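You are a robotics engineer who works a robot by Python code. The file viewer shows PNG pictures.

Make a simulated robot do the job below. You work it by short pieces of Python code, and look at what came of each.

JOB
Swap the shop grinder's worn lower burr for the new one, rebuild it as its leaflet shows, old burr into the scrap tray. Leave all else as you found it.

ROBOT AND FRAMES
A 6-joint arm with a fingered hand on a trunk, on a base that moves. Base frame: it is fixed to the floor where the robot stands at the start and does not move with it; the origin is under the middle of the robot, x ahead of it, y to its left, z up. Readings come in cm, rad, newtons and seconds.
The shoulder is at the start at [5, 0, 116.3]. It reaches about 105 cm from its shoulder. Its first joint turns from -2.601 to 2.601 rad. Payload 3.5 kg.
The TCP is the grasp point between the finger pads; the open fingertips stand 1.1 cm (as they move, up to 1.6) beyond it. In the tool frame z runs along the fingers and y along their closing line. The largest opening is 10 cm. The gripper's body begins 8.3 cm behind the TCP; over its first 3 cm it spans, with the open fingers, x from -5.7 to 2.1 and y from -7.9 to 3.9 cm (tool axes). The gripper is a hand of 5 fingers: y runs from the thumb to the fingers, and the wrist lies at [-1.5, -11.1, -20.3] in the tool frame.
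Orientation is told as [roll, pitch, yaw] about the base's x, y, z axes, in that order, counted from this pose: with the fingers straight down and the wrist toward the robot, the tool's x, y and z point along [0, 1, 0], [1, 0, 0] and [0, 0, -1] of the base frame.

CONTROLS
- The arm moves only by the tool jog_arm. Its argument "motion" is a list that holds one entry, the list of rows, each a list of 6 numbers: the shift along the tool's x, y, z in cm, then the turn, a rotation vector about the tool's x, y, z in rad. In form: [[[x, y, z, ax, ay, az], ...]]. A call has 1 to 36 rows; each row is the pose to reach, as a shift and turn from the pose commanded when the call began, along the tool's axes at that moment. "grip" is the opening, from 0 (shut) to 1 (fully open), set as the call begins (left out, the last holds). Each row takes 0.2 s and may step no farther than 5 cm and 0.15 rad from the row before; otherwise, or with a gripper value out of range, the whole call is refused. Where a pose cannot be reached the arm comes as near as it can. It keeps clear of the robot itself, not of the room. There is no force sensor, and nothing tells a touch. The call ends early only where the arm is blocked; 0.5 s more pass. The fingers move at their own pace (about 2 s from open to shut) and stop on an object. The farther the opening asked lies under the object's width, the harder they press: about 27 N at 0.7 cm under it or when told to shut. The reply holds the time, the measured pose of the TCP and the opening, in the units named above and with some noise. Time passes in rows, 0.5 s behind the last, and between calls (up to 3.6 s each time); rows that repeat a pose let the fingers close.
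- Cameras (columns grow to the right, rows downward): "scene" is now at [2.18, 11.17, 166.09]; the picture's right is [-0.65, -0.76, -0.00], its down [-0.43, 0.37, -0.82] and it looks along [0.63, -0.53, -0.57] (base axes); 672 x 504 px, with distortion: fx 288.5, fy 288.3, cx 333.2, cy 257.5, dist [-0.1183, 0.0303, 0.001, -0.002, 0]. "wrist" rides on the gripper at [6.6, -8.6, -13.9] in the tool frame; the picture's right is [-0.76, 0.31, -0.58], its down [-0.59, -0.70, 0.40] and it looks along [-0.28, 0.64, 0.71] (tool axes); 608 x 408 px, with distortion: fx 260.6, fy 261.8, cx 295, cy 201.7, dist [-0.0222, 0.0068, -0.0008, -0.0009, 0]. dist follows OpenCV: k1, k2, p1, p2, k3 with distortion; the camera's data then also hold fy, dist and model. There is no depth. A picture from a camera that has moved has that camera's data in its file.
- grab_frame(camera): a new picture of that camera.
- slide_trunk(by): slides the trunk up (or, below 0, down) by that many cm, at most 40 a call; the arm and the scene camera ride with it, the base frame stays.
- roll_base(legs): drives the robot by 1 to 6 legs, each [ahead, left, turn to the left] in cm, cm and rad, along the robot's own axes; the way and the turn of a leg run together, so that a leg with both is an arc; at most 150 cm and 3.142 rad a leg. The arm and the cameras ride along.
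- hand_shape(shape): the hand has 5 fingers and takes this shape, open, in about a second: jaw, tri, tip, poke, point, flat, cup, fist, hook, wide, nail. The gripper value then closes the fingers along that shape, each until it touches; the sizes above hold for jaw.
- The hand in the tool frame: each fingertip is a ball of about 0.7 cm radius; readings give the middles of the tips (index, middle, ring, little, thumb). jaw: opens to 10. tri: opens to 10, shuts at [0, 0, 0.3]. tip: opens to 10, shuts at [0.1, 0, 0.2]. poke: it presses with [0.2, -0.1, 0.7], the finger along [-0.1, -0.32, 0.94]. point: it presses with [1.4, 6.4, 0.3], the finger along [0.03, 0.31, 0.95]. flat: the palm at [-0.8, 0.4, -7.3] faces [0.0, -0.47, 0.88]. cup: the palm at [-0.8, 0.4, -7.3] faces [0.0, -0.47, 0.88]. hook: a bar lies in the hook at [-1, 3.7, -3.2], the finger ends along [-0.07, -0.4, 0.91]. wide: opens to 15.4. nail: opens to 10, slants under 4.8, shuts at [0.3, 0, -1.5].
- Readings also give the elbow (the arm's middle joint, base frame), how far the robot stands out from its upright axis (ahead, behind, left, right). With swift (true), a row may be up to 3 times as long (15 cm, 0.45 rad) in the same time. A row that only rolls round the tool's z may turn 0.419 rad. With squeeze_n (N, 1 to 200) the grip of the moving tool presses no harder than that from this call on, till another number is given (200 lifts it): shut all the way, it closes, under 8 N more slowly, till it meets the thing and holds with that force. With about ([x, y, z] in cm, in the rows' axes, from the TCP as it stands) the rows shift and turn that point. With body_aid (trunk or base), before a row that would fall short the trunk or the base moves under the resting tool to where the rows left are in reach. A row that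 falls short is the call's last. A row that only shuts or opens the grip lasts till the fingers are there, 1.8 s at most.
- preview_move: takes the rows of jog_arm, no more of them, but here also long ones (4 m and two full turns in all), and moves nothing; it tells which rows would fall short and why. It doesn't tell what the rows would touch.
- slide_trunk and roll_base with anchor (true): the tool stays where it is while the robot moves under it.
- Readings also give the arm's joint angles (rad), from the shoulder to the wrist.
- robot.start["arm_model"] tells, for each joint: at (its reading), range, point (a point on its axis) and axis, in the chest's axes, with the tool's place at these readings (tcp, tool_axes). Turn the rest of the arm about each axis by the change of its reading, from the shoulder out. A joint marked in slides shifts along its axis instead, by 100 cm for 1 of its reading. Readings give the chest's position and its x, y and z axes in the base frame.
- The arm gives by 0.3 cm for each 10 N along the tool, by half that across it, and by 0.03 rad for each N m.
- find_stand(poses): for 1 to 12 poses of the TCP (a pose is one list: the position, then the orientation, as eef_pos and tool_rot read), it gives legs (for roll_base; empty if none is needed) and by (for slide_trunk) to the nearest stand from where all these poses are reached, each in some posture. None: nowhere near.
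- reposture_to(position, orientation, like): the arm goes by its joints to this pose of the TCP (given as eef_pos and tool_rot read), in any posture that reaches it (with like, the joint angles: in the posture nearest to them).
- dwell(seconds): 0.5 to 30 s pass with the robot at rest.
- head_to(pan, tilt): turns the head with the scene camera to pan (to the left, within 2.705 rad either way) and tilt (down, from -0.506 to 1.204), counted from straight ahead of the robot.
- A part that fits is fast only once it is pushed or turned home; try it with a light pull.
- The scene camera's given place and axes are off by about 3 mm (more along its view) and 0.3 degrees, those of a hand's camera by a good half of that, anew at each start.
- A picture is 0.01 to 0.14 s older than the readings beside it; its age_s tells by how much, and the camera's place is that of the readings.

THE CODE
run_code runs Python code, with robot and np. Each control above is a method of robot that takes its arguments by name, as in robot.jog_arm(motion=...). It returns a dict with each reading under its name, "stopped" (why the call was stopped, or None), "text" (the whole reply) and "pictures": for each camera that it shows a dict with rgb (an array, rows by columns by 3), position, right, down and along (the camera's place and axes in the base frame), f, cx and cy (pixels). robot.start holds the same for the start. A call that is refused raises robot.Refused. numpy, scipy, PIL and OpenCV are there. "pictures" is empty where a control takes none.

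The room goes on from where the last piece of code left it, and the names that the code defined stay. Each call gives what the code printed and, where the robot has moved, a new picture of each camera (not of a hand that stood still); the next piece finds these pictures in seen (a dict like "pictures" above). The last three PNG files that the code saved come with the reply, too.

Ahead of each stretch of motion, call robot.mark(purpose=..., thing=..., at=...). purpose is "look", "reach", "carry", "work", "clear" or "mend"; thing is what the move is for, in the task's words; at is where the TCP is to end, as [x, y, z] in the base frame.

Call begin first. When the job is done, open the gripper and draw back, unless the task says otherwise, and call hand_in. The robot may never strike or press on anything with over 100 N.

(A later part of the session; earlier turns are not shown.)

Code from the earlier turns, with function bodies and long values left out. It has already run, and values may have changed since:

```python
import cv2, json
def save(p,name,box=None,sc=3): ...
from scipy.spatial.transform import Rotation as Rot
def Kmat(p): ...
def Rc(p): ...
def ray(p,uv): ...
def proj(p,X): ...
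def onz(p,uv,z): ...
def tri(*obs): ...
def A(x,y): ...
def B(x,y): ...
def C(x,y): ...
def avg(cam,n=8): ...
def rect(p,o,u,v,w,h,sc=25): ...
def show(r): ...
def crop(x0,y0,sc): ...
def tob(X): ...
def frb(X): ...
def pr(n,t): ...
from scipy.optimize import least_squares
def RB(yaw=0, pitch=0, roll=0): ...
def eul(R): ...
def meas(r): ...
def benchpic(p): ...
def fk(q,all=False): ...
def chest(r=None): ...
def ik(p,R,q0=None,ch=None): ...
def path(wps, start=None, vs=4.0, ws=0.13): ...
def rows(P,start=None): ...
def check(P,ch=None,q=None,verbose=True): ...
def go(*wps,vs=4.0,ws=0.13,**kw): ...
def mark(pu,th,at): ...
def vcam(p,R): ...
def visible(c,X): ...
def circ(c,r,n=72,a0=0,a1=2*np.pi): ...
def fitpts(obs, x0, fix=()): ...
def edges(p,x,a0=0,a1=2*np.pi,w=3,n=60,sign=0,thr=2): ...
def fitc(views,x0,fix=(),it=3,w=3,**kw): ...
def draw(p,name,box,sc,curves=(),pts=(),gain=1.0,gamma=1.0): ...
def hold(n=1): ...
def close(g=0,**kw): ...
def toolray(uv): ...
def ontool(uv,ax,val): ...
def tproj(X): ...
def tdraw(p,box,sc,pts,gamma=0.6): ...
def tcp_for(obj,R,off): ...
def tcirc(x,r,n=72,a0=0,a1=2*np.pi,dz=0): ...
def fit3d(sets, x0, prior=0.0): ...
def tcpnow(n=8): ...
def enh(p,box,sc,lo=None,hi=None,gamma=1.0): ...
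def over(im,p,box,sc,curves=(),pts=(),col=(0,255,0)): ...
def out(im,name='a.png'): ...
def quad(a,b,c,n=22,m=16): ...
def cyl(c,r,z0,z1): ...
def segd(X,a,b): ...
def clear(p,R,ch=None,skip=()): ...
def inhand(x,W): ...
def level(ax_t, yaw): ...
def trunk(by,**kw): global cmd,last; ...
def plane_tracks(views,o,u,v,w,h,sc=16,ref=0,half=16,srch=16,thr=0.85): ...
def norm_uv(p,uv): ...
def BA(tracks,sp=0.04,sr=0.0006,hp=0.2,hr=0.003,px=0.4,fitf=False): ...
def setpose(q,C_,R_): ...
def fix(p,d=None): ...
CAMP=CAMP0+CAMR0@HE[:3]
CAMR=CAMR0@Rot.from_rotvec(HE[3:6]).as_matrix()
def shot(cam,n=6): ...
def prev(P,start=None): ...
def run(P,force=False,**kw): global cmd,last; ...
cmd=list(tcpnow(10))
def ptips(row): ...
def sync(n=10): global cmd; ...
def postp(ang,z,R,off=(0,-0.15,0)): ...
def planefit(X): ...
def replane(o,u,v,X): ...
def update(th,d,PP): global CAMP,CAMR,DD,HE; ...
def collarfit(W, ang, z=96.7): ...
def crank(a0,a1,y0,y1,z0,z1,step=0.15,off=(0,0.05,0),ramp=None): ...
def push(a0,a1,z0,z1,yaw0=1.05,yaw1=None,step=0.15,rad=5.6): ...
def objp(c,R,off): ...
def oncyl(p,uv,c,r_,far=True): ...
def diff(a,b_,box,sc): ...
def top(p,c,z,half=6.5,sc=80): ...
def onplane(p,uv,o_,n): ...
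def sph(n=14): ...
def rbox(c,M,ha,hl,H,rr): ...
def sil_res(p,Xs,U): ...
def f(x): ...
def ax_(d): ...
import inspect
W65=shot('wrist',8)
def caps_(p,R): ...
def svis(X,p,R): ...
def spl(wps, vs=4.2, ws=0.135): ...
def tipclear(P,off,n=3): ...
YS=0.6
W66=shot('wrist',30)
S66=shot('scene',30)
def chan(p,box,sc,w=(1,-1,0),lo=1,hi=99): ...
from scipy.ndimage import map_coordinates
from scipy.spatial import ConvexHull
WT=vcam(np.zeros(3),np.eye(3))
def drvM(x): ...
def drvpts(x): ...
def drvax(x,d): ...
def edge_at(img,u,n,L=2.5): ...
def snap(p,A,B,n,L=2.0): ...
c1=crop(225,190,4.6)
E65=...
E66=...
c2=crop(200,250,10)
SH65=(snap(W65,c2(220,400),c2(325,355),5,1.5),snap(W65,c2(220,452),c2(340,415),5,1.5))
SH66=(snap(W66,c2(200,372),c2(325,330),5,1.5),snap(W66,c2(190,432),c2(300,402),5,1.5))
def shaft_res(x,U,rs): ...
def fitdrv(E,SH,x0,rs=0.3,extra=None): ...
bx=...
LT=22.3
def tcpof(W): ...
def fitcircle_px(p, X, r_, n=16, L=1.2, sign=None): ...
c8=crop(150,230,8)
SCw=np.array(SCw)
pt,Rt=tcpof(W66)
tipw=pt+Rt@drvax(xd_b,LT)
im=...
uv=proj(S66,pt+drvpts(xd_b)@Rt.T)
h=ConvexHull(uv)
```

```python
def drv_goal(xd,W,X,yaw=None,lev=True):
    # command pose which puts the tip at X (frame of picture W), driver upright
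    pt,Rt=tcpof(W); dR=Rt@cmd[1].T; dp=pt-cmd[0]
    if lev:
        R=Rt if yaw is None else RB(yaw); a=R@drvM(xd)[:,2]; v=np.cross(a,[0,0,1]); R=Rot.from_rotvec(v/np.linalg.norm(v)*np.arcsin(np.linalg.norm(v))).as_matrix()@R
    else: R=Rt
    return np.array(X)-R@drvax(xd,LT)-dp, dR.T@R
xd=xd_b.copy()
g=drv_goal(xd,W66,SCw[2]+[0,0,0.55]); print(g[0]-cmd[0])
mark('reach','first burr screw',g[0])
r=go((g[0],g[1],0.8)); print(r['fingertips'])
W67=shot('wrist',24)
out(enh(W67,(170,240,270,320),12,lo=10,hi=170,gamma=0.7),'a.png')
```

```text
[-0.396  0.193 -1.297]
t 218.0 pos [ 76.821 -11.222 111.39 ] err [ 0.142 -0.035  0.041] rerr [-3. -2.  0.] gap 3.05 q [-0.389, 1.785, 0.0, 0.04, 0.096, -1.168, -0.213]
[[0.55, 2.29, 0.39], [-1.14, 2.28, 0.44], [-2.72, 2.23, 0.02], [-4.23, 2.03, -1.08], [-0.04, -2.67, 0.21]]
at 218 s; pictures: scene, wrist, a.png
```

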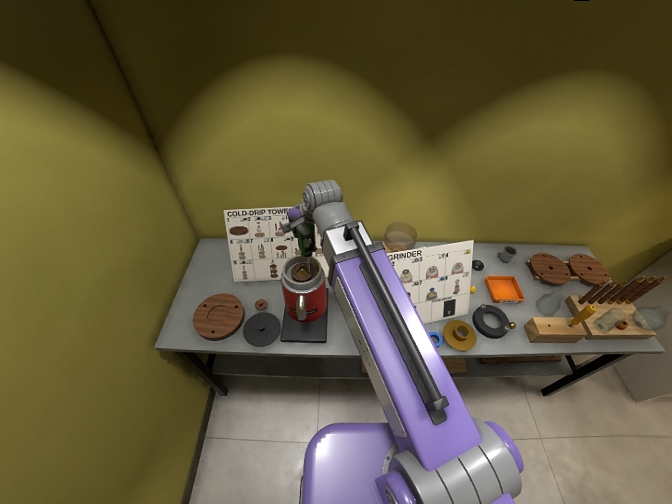

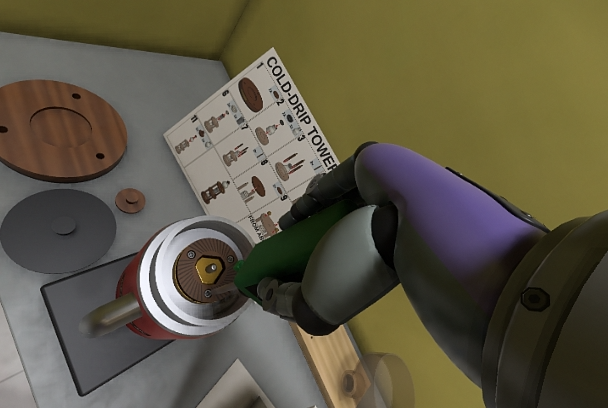

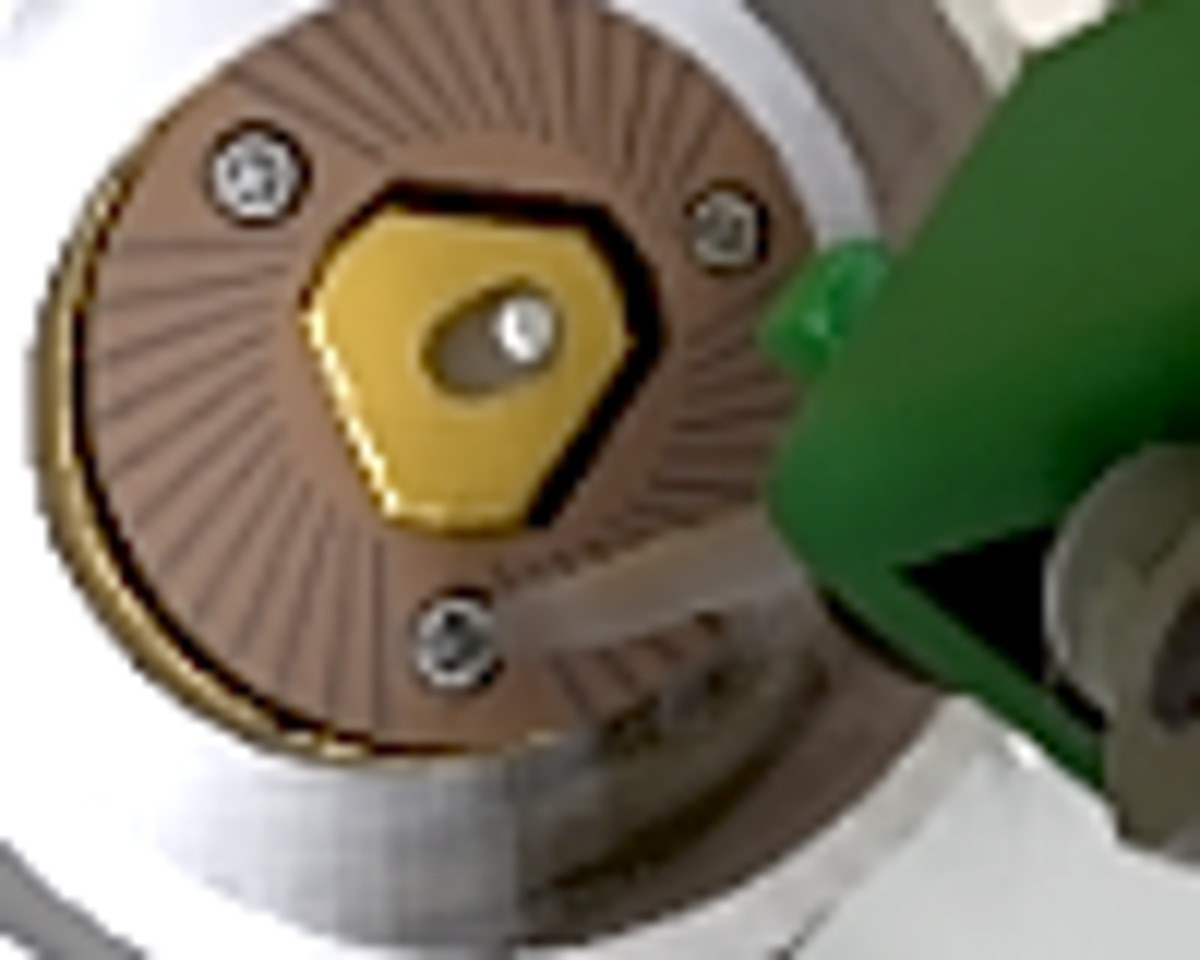

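```python
def screws(W,z=94.1,idx=(0,1,2),S0=None):
    S0=SCw if S0 is None else S0
    return np.array([fitcircle_px(W,[*S0[i][:2],z],0.38,sign=-1)[0] for i in idx])
s=screws(W67); print(s-SCw)
pt,Rt=tcpof(W67); tipw=pt+Rt@drvax(xd,LT); print('tip',tipw,tproj(drvax(xd,LT)),'screw px',proj(W67,s[2]), 'axis',Rt@drvM(xd)[:,2])
bx=np.array((200,280,225,302))
im=np.hstack([enh(W67,bx,26,lo=30,hi=150),chan(W67,bx,26,(1,0,-1),3,90)])
im=over(im,W67,bx,26,pts=[tipw,s[2]]); out(im,'a.png')
```

```text
[[ 0.011 -0.106  0.   ]
 [ 0.026 -0.114  0.   ]
 [ 0.01  -0.125  0.   ]]
tip [ 77.106 -12.515  94.887] [209.839 292.789] screw px [207.593 293.047] axis [-0.002  0.005  1.   ]
at 218 s; pictures: a.png
```

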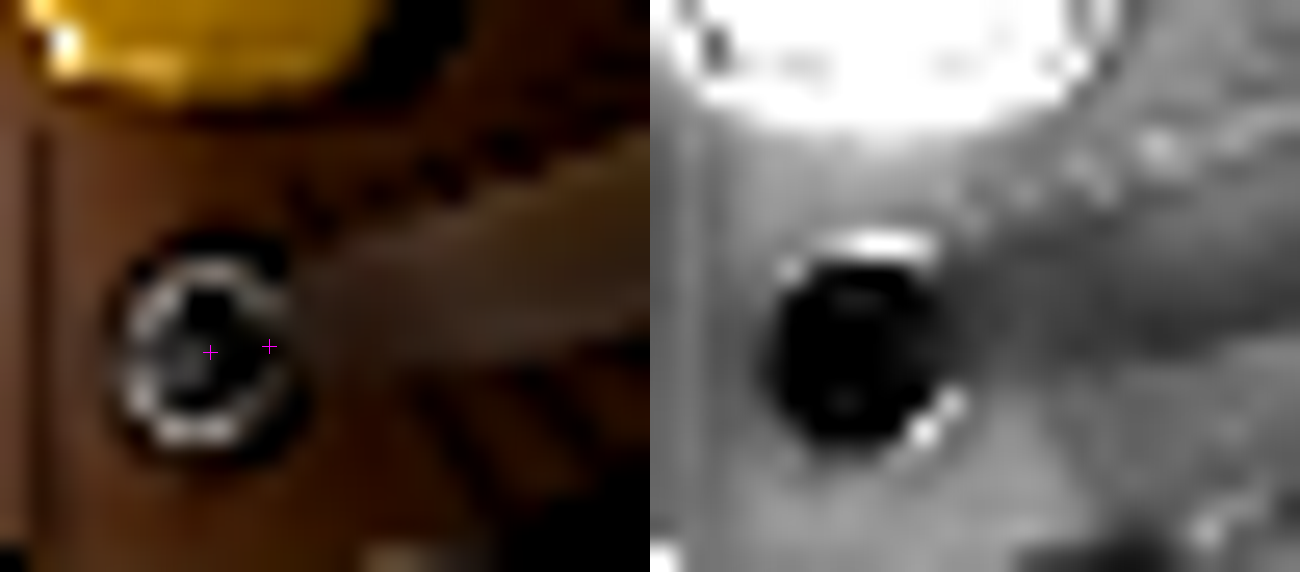

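```python
p0=cmd[0].copy(); pe=p0+[0.02,0.04,-1.15]
mark('work','first burr screw',pe)
r=go((p0+[0.02,0.04,-0.5],None,0.5),(pe,None,0.22)); print(r['fingertips']); print(r['text'])
W68=shot('wrist',16); S68=shot('scene',10)
out(np.hstack([enh(W67,(185,250,265,315),8,lo=10,hi=170,gamma=0.7),enh(W68,(185,250,265,315),8,lo=10,hi=170,gamma=0.7)]),'a.png')
s=screws(W68,idx=(0,1)); print(s-SCw[:2]); pt,Rt=tcpof(W68); print(pt+Rt@drvax(xd,LT),pt-cmd[0])
```

```text
t 219.2 pos [ 76.593 -11.227 110.42 ] err [-0.106 -0.08   0.221] rerr [-5. -7.  2.] gap 3.06 q [-0.391, 1.768, 0.0, 0.037, 0.094, -1.147, -0.213]
[[0.55, 2.29, 0.39], [-1.14, 2.28, 0.44], [-2.72, 2.23, 0.02], [-4.23, 2.03, -1.08], [-0.04, -2.67, 0.21]]
t: 219.2
eef_pos: [70.25, -32.52, 110.42]
tool_rot: [-0.035, 0.02, 0.313]
finger_gap: 3.06
shape: jaw
fingertips: [[0.55, 2.29, 0.39], [-1.14, 2.28, 0.44], [-2.72, 2.23, 0.02], [-4.23, 2.03, -1.08], [-0.04, -2.67, 0.21]]
joint angles: [-0.391, 1.768, 0.0, 0.037, 0.094, -1.147, -0.213]
elbow: [50.63, -37.76, 129.48]
joints allow a turn about the tool's z of: [1.92, -0.873]
trunk travel left (down, up): [-70.8, 0.2]
robot x, y, heading: [5.0, -41.61, -0.276]
stands out: [66.6, 32.2, 31.0, 31.0]
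chest position: [5.39, -41.34, 121.04]
chest axes: [[0.9641, -0.2657, -0.0004], [0.2657, 0.9641, -0.0011], [0.0007, 0.001, 1.0]]
head pan, tilt: [0.0, 0.852]
[[-0.036  0.052  0.   ]
 [-0.087  0.027  0.   ]]
[ 76.96  -12.285  93.819] [-0.082  0.071  0.374]
at 219 s; pictures: scene, wrist, a.png
```

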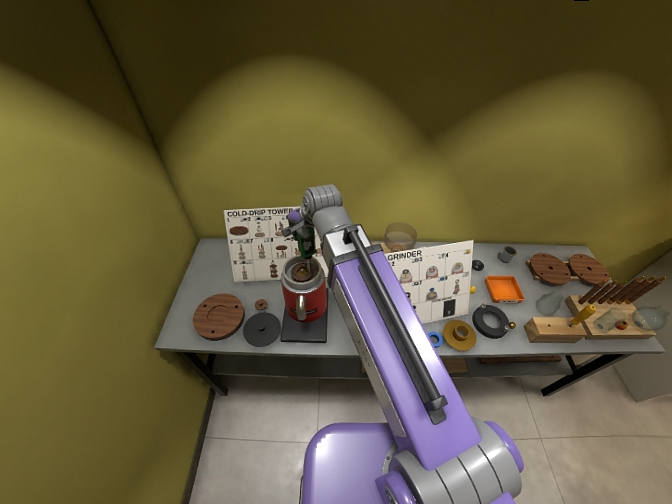

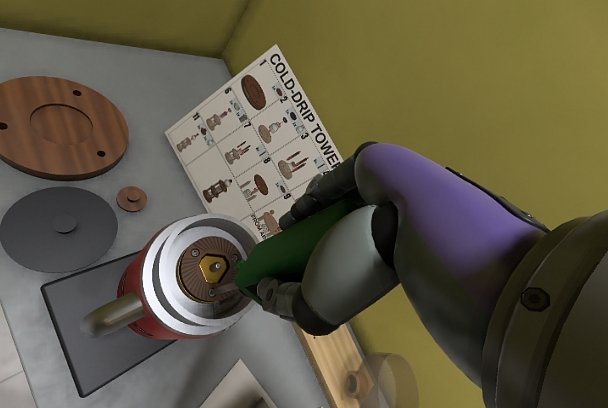

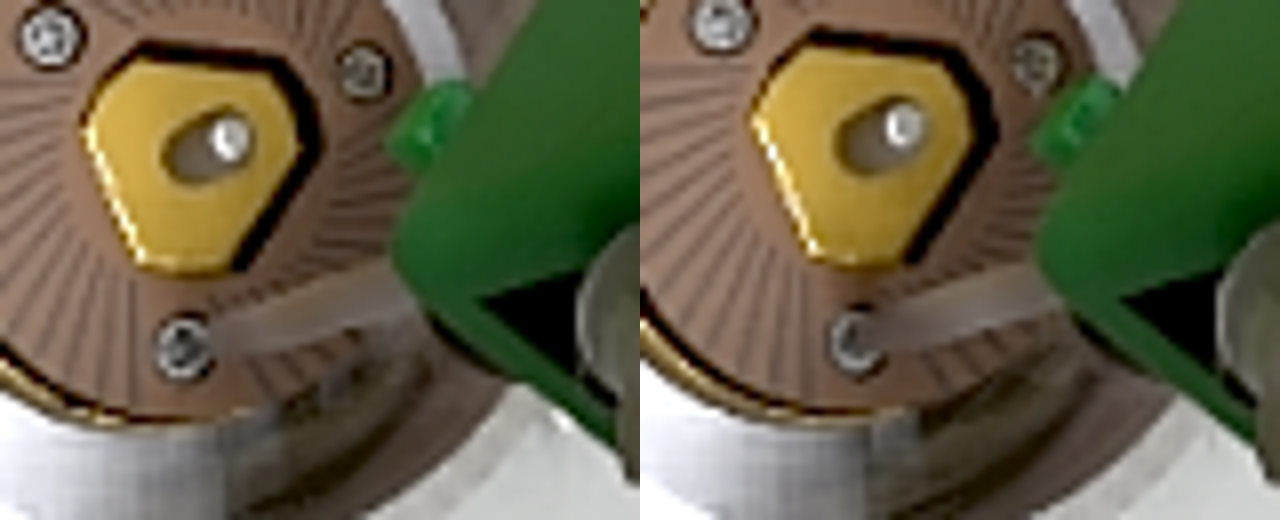

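```python
bx=np.array((200,280,225,302))
out(np.hstack([enh(W67,bx,26,lo=20,hi=150),enh(W68,bx,26,lo=20,hi=150)]),'a.png')
S68=shot('scene',20)
out(np.hstack([enh(S66,(290,225,325,285),16,gamma=0.7),enh(S68,(290,225,325,285),16,gamma=0.7)]),'b.png')
```

```text
at 219 s; pictures: a.png, b.png
```

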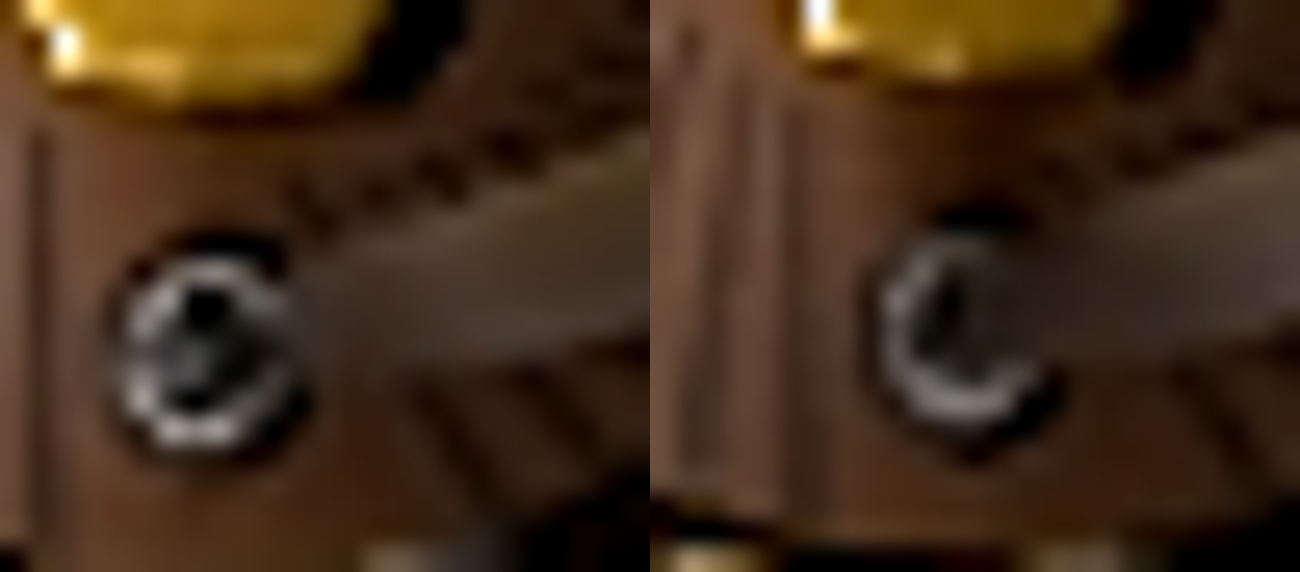

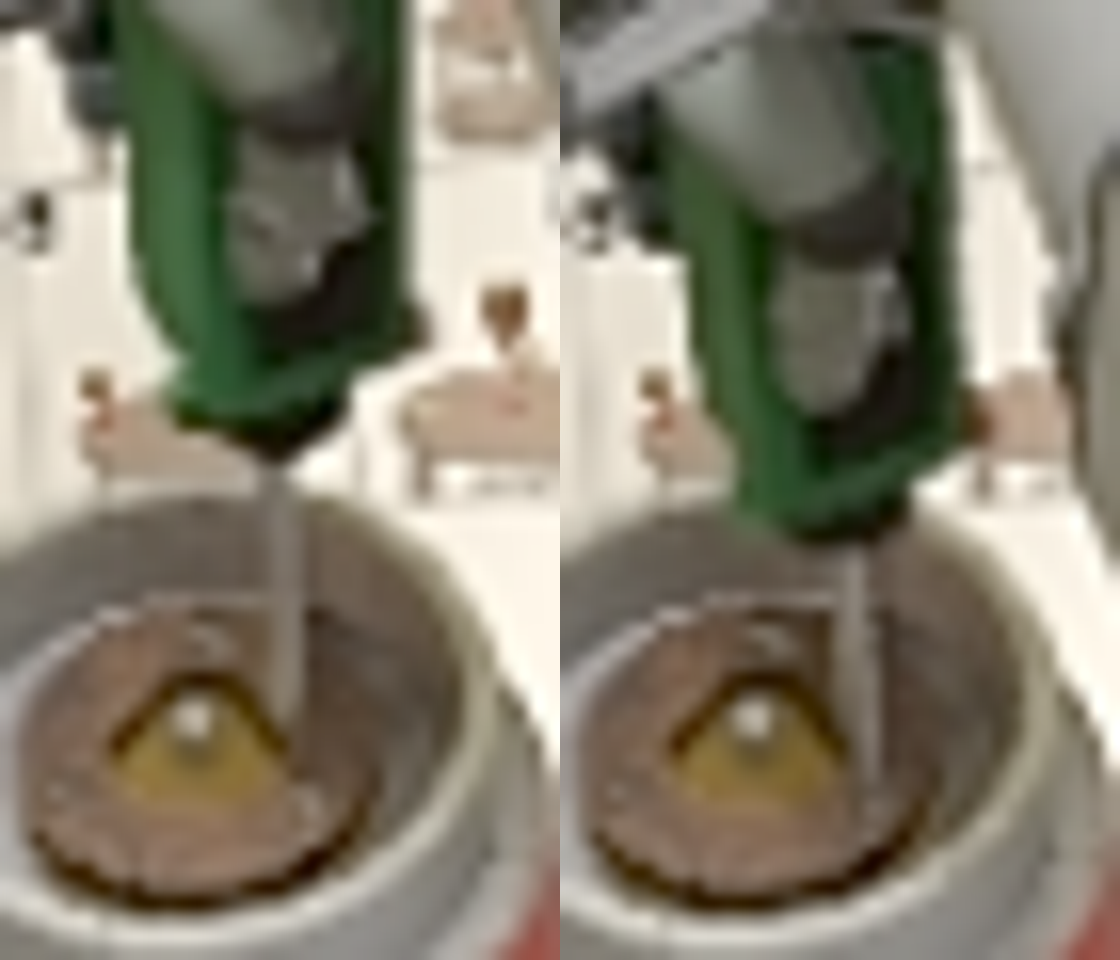

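```python
pe=cmd[0]+[0.05,0,-0.35]
mark('work','first burr screw',pe)
r=run(path([(pe,None,0.18)])+[(pe,cmd[1])]*3); print(r['fingertips'])
W69=shot('wrist',16); S69=shot('scene',10)
out(np.hstack([enh(W68,(185,250,265,315),8,lo=10,hi=170,gamma=0.7),enh(W69,(185,250,265,315),8,lo=10,hi=170,gamma=0.7)]),'a.png')
out(np.hstack([enh(W68,bx,26,lo=20,hi=150),enh(W69,bx,26,lo=20,hi=150)]),'b.png')
s=screws(W69,idx=(0,1)); print(s-SCw[:2]); pt,Rt=tcpof(W69); print(pt+Rt@drvax(xd,LT),pt-cmd[0])
```

```text
t 220.7 pos [ 76.867 -11.198 110.32 ] err [ 0.117 -0.051  0.471] rerr [-0. -5.  8.] gap 3.14 q [-0.389, 1.763, 0.0, 0.037, 0.101, -1.145, -0.22]
[[0.75, 2.15, 0.26], [-1.05, 2.44, 0.38], [-2.8, 2.48, 0.15], [-4.23, 2.03, -1.08], [-0.54, -2.73, 0.14]]
[[ 0.04  -0.063  0.   ]
 [ 0.002 -0.094  0.   ]]
[ 77.103 -12.363  93.682] [ 0.037 -0.001  0.587]
at 224 s; pictures: scene, wrist, a.png, b.png
```

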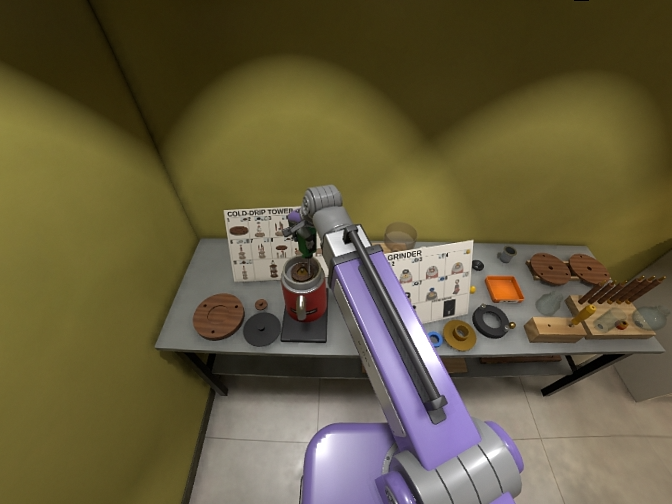

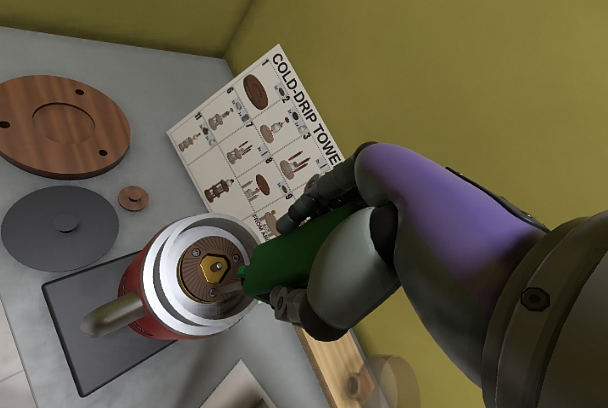

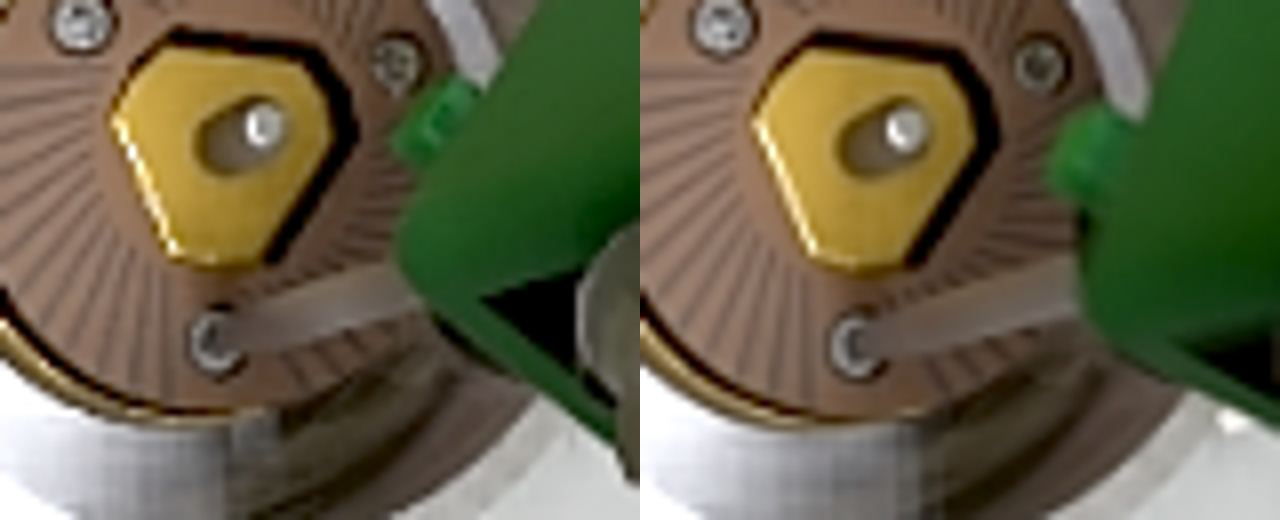

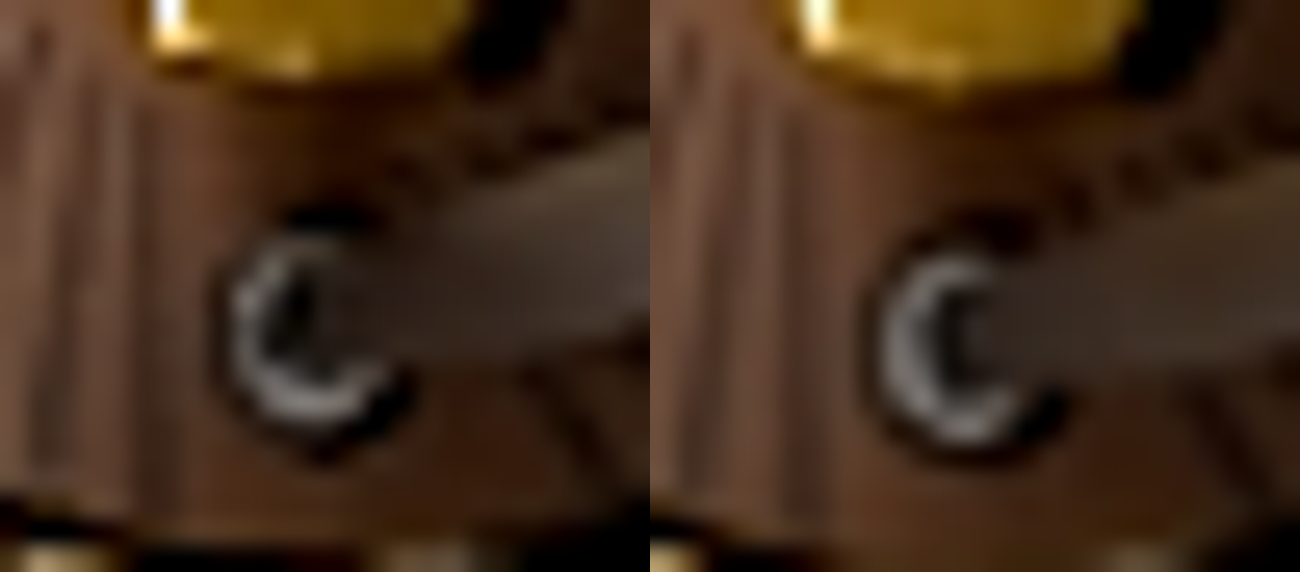

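```python
pe=cmd[0]+[0,0,3.6]
mark('clear','power driver off the screw',pe)
r=go((cmd[0]+[0,0,1.2],None,1.2),(pe,None,2.4)); print(r['fingertips'])
W70=shot('wrist',16); S70=shot('scene',16)
out(enh(W70,(180,185,375,330),6.5,gamma=0.6),'a.png')
out(enh(S70,(270,205,345,335),8,gamma=0.7),'b.png')
```

```text
t 225.3 pos [ 76.785 -11.275 113.29 ] err [ 0.035 -0.128 -0.159] rerr [-3.  1.  2.] gap 3.12 q [-0.387, 1.824, 0.0, 0.044, 0.098, -1.208, -0.211]
[[0.66, 2.08, 0.27], [-1.05, 2.44, 0.38], [-2.67, 2.35, 0.14], [-4.29, 2.04, -1.08], [-0.4, -2.67, 0.17]]
at 225 s; pictures: scene, wrist, a.png, b.png
```

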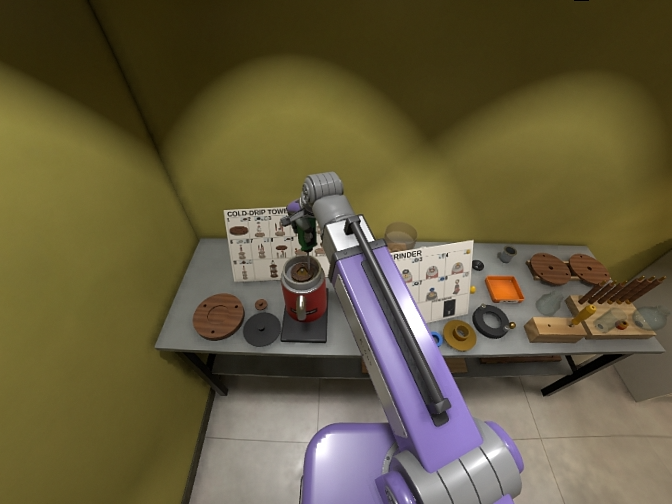

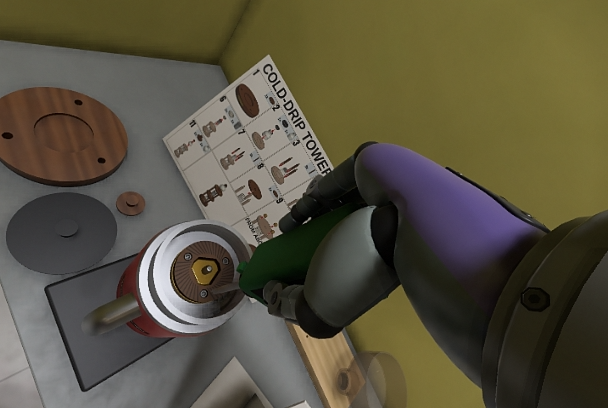

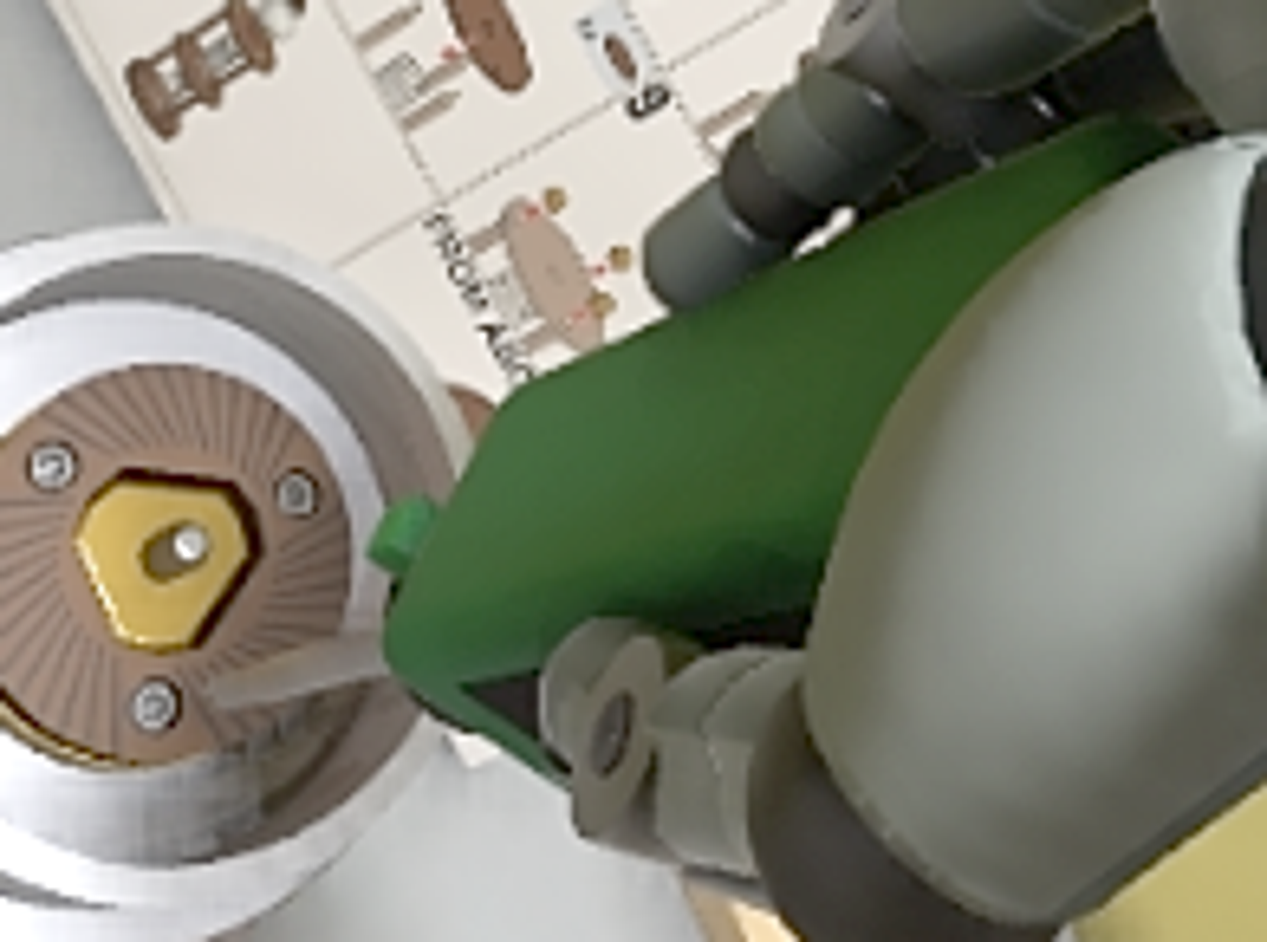

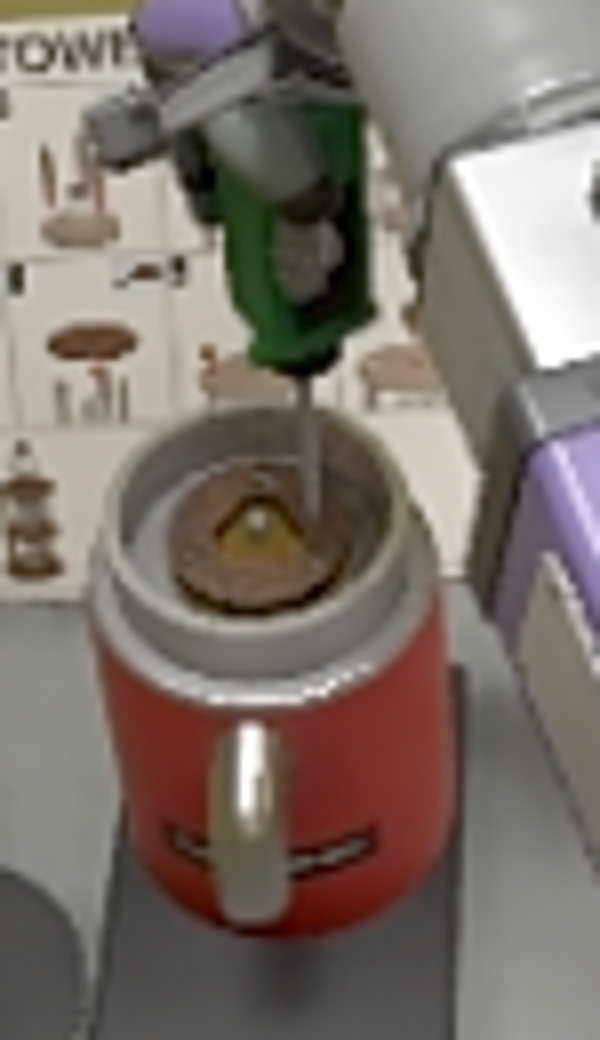

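```python
def green(p):
    a=p['rgb'].astype(float); return (a[...,1]-np.maximum(a[...,0],a[...,2]))/(a.sum(2)/3+12)
def silpt(x,K):
    # silhouette point and outward normal near model point K (driver frame)
    uv=proj(WT,drvpts(x)); h=ConvexHull(uv).equations; u_=tproj(np.array(x[:3])+drvM(x)@K); d=h[:,:2]@u_+h[:,2]; i=np.argmax(d)
    return u_-d[i]*h[i,:2],h[i,:2]
KS=[np.array([1.87,-1.87,-z]) for z in np.linspace(1.0,9.8,12)]+[np.array([1.87,y,-10.56]) for y in (-1.3,-0.9,-0.5,1.0,1.3)]+[np.array([x_,1.87,-10.56]) for x_ in (1.3,-0.3,-0.6,-0.9)]+[np.array([x_,-1.87,-0.12]) for x_ in (1.3,1.0,0.7)]
def track(W,x0,show=None,shaft=(16.5,17.5,18.5,19.5,20.3),rs=0.33):
    G=green(W); x=np.array(x0[:6],float)
    for it in range(5):
        E=[]
        for K in KS:
            u_,n=silpt(x,K); L=7 if it<2 else 2.5; s=np.arange(-L,L,0.1); Q=u_+s[:,None]*n; v=map_coordinates(G,[Q[:,1],Q[:,0]],order=1)
            thr=0.45*np.percentile(v,85); k=np.where(v>thr)[0]
            if np.percentile(v,85)<0.08 or len(k)==0 or k[-1]==len(s)-1: continue
            e=Q[k[-1]]
            if it>=2:
                e2,gm=edge_at(W['rgb'],e,n,1.2)
                if gm>12: e=e2
            E.append(e)
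        SH=([],[])
        if it>=2:
            for d in shaft:
                c=tproj(drvax(x,d)); t=tproj(drvax(x,d+.2))-c; t/=np.linalg.norm(t); n=np.array([-t[1],t[0]]); w=rs*261/((drvax(x,d)-CAMP)@CAMR[:,2])*1.06
                # edge search on a profile averaged along the shaft
                for j,sg in enumerate((1,-1)):
                    s=np.arange(-1.8,1.81,0.1); Q=c+(w+s)[:,None,None]*sg*n+np.linspace(-1.5,1.5,7)[None,:,None]*t
                    v=np.stack([map_coordinates(W['rgb'][...,ch].astype(float),[Q[...,1],Q[...,0]],order=3).mean(1) for ch in range(3)],1)
                    g=np.linalg.norm(np.gradient(v,axis=0),axis=1); i=np.argmax(g)
                    if 0<i<len(s)-1: SH[j].append(c+(w+s[i])*sg*n)
        def f(y): return np.r_[sil_res(WT,drvpts(y),E),shaft_res(y,SH[0]+SH[1],rs),(y-x)*[.2,.2,.2,1,1,1]]
        o=least_squares(f,x,loss='soft_l1',f_scale=0.3); x=o.x
    print('drv',x,'n',len(E),len(SH[0]),len(SH[1]),'mad',np.median(abs(o.fun[:-6])).round(2),'tip',drvax(x,LT),tproj(drvax(x,LT)))
    if show:
        bx=(190,185,375,330); im=enh(W,bx,6.5,gamma=0.6)
        uv=proj(WT,drvpts(x)); h=ConvexHull(uv); cv2.polylines(im,[((uv[h.vertices]+.5-bx[:2])*6.5).astype(np.int32)],True,(255,0,255),1)
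        for u_ in E+SH[0]+SH[1]: cv2.circle(im,tuple(((np.array(u_)+.5-bx[:2])*6.5).astype(int)),2,(255,255,0),-1)
        cv2.circle(im,tuple(((tproj(drvax(x,LT))+.5-bx[:2])*6.5).astype(int)),2,(255,0,0),-1); out(im,show)
    return x
t65=track(W65,xd_a); t66=track(W66,xd_b); t67=track(W67,xd_b); t68=track(W68,xd_b); t70=track(W70,xd_b,'a.png'); t69=track(W69,t70)
im=enh(W70,(60,200,280,400),5.5,gamma=0.7)
im=over(im,W70,np.array((60,200,280,400)),5.5,curves=[circ(np.array([78.5,-9.95,z]),7.2) if False else np.c_[78.5+7.2*np.cos(np.linspace(0,6.28,120)),-9.95+7.2*np.sin(np.linspace(0,6.28,120)),np.full(120,z)] for z in (93,91,80)]); out(im,'b.png')
```

```text
drv [-0.84  -0.766 -5.734 -0.034 -0.015  0.063] n 21 5 5 mad 0.04 tip [-1.191 -0.029 16.551] [214.585 294.582]
drv [-1.145 -0.765 -5.678 -0.034  0.021  0.085] n 23 5 5 mad 0.14 tip [-0.717  0.001 16.605] [211.016 292.339]
drv [-1.211 -0.685 -5.652 -0.027  0.025  0.085] n 22 5 5 mad 0.16 tip [-0.67  -0.052 16.633] [210.335 292.604]
drv [-1.234 -0.603 -5.605 -0.023  0.026  0.102] n 23 5 5 mad 0.15 tip [-0.675 -0.053 16.682] [210.217 292.701]
drv [-1.765 -0.411 -5.566 -0.015  0.052  0.055] n 22 5 5 mad 0.12 tip [-0.626 -0.034 16.701] [209.877 292.353]
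drv [-1.724 -0.342 -5.568 -0.012  0.045 -0.048] n 22 5 5 mad 0.14 tip [-0.715 -0.104 16.708] [210.208 293.324]
at 225 s; pictures: a.png, b.png
```

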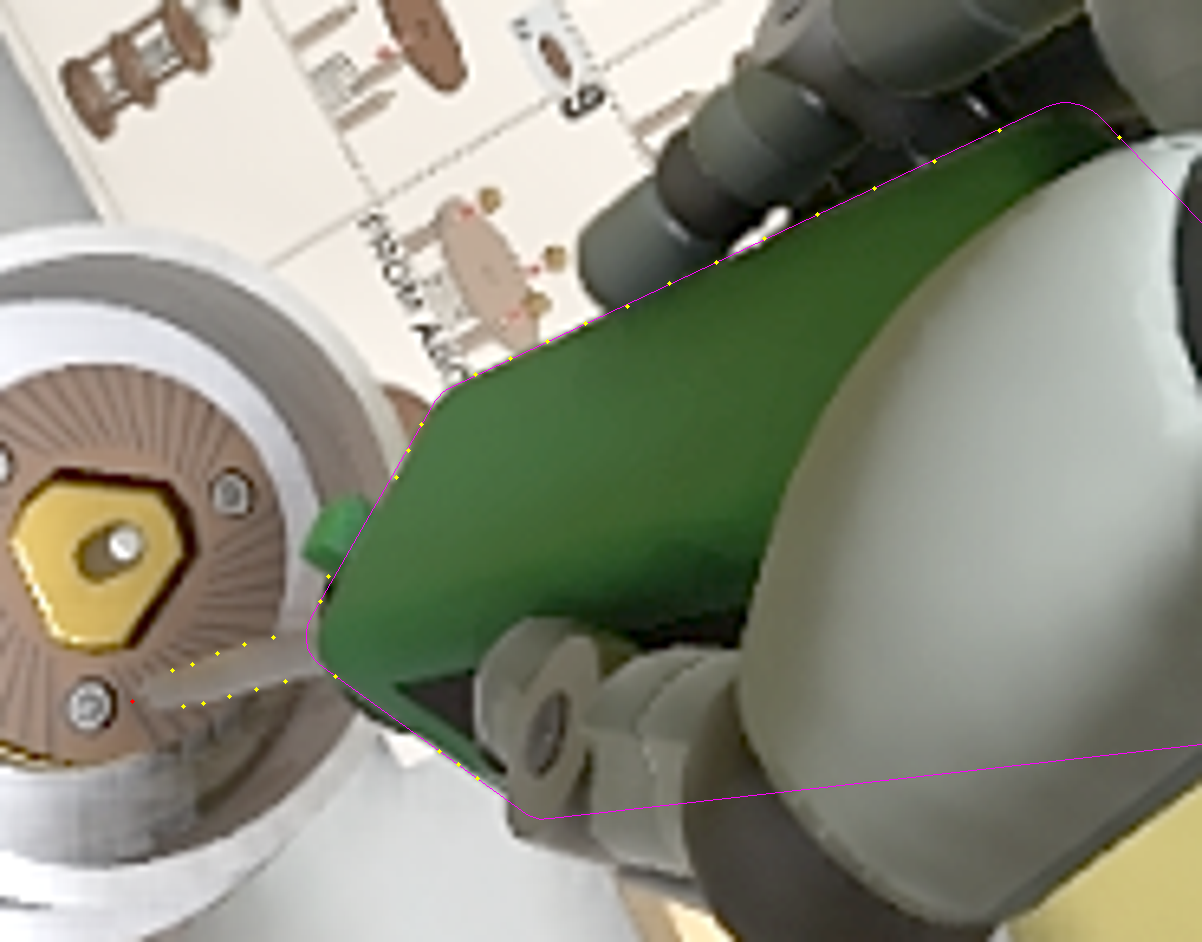

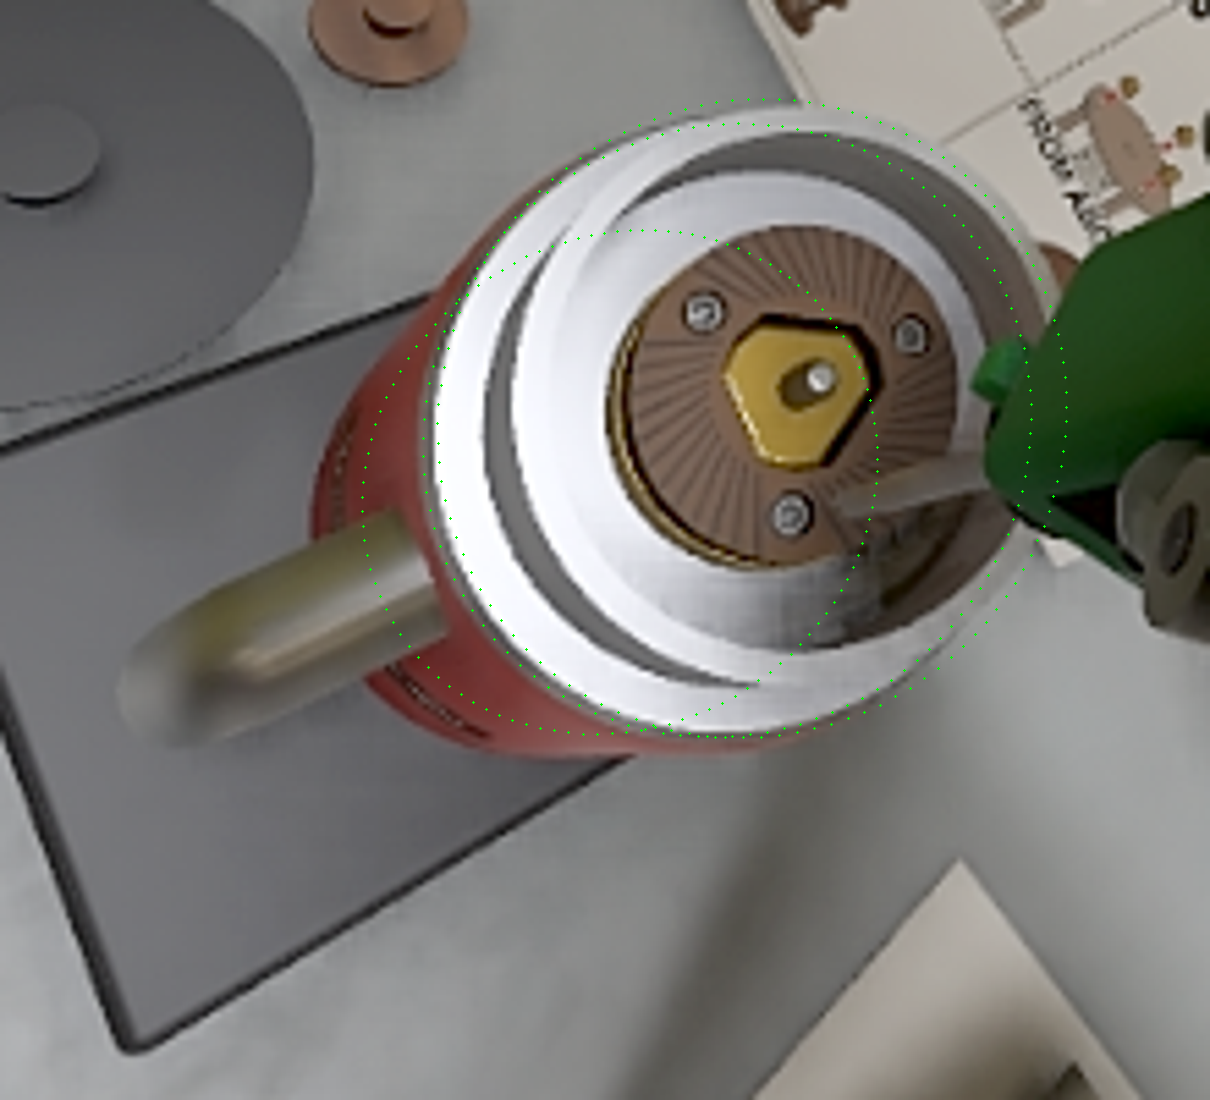

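```python
xd=t70.copy()
def drv_pose(xd,X,d,yaw):
    # tool pose with the axis point d (below the body top) at X, driver upright
    R=RB(yaw); a=R@drvM(xd)[:,2]; v=np.cross(a,[0,0,1]); R=Rot.from_rotvec(v/np.linalg.norm(v)*np.arcsin(np.linalg.norm(v))).as_matrix()@R
    return np.array(X,float)-R@drvax(xd,d),R
_,Rl=drv_pose(xd,[0,0,0],11.65,YS); ex=(Rl@drvM(xd))[:,0]; print(ex)
G0=np.array([78.45,-9.95,0])
def bump(rho,z): return drv_pose(xd,G0+rho*ex*[1,1,0]+[0,0,z],11.65,YS)
P=spl([bump(5,108.6),bump(10.3,107.6),bump(11.2,103),bump(11.2,94),bump(10.7,90.6)],vs=3.8)
P+=path([(*bump(9.3,90.6),0.35)],start=P[-1])
check(P); print(len(P),[clear(*p)[0] for p in P[::3]])
for p,R in P: X=p+R@drvax(xd,LT); print(X.round(1),np.linalg.norm((X-G0)[:2]).round(1),end=' | ')
mark('work',"driver's direction slide",P[-1][0])
r=run(P); print(r['fingertips'])
W71=shot('wrist',12); S71=shot('scene',12); t71=track(W71,xd,'a.png')
out(enh(S71,(255,235,340,335),9,gamma=0.7),'b.png')
```

```text
[-0.518  0.855  0.   ]
11 / 12 [73.055 -0.599 96.595] q [-0.61   1.498  0.     0.047 -0.075 -0.869  0.043]  []
12 [(21.7, 'grinder', 'palm'), (19.2, 'grinder', 'palm'), (8.5, 'grinder', 'palm'), (4.7, 'grinder', 'palm')]
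[76.7 -8.8 97.7] 2.1 | [75.8 -5.4 97.9] 5.3 | [73.9 -2.2 97.5] 9.0 | [72.8 -0.6 94.8] 11.0 | [72.6 -0.4 91.1] 11.2 | [72.6 -0.4 87.4] 11.2 | [72.6 -0.4 83.6] 11.2 | [72.9 -0.8 79.9] 10.7 | [73.1 -1.1 79.9] 10.3 | [73.3 -1.4 79.9] 10.0 | [73.4 -1.7 79.9] 9.6 | [73.6 -2.  79.9] 9.3 | t 228.0 pos [72.927 -0.434 96.82 ] err [-0.128  0.164  0.225] rerr [5. 6. 0.] gap 3.1 q [-0.611, 1.503, 0.0, 0.047, -0.068, -0.874, 0.042]
[[0.75, 2.03, 0.29], [-1.05, 2.44, 0.38], [-2.72, 2.56, -0.02], [-4.32, 2.39, -1.07], [-0.69, -2.69, 0.15]]
drv [-1.847 -0.623 -5.848 -0.031  0.064 -0.034] n 21 5 5 mad 0.14 tip [-0.408  0.039 16.395] [209.504 290.387]
at 228 s; pictures: scene, wrist, a.png, b.png
```

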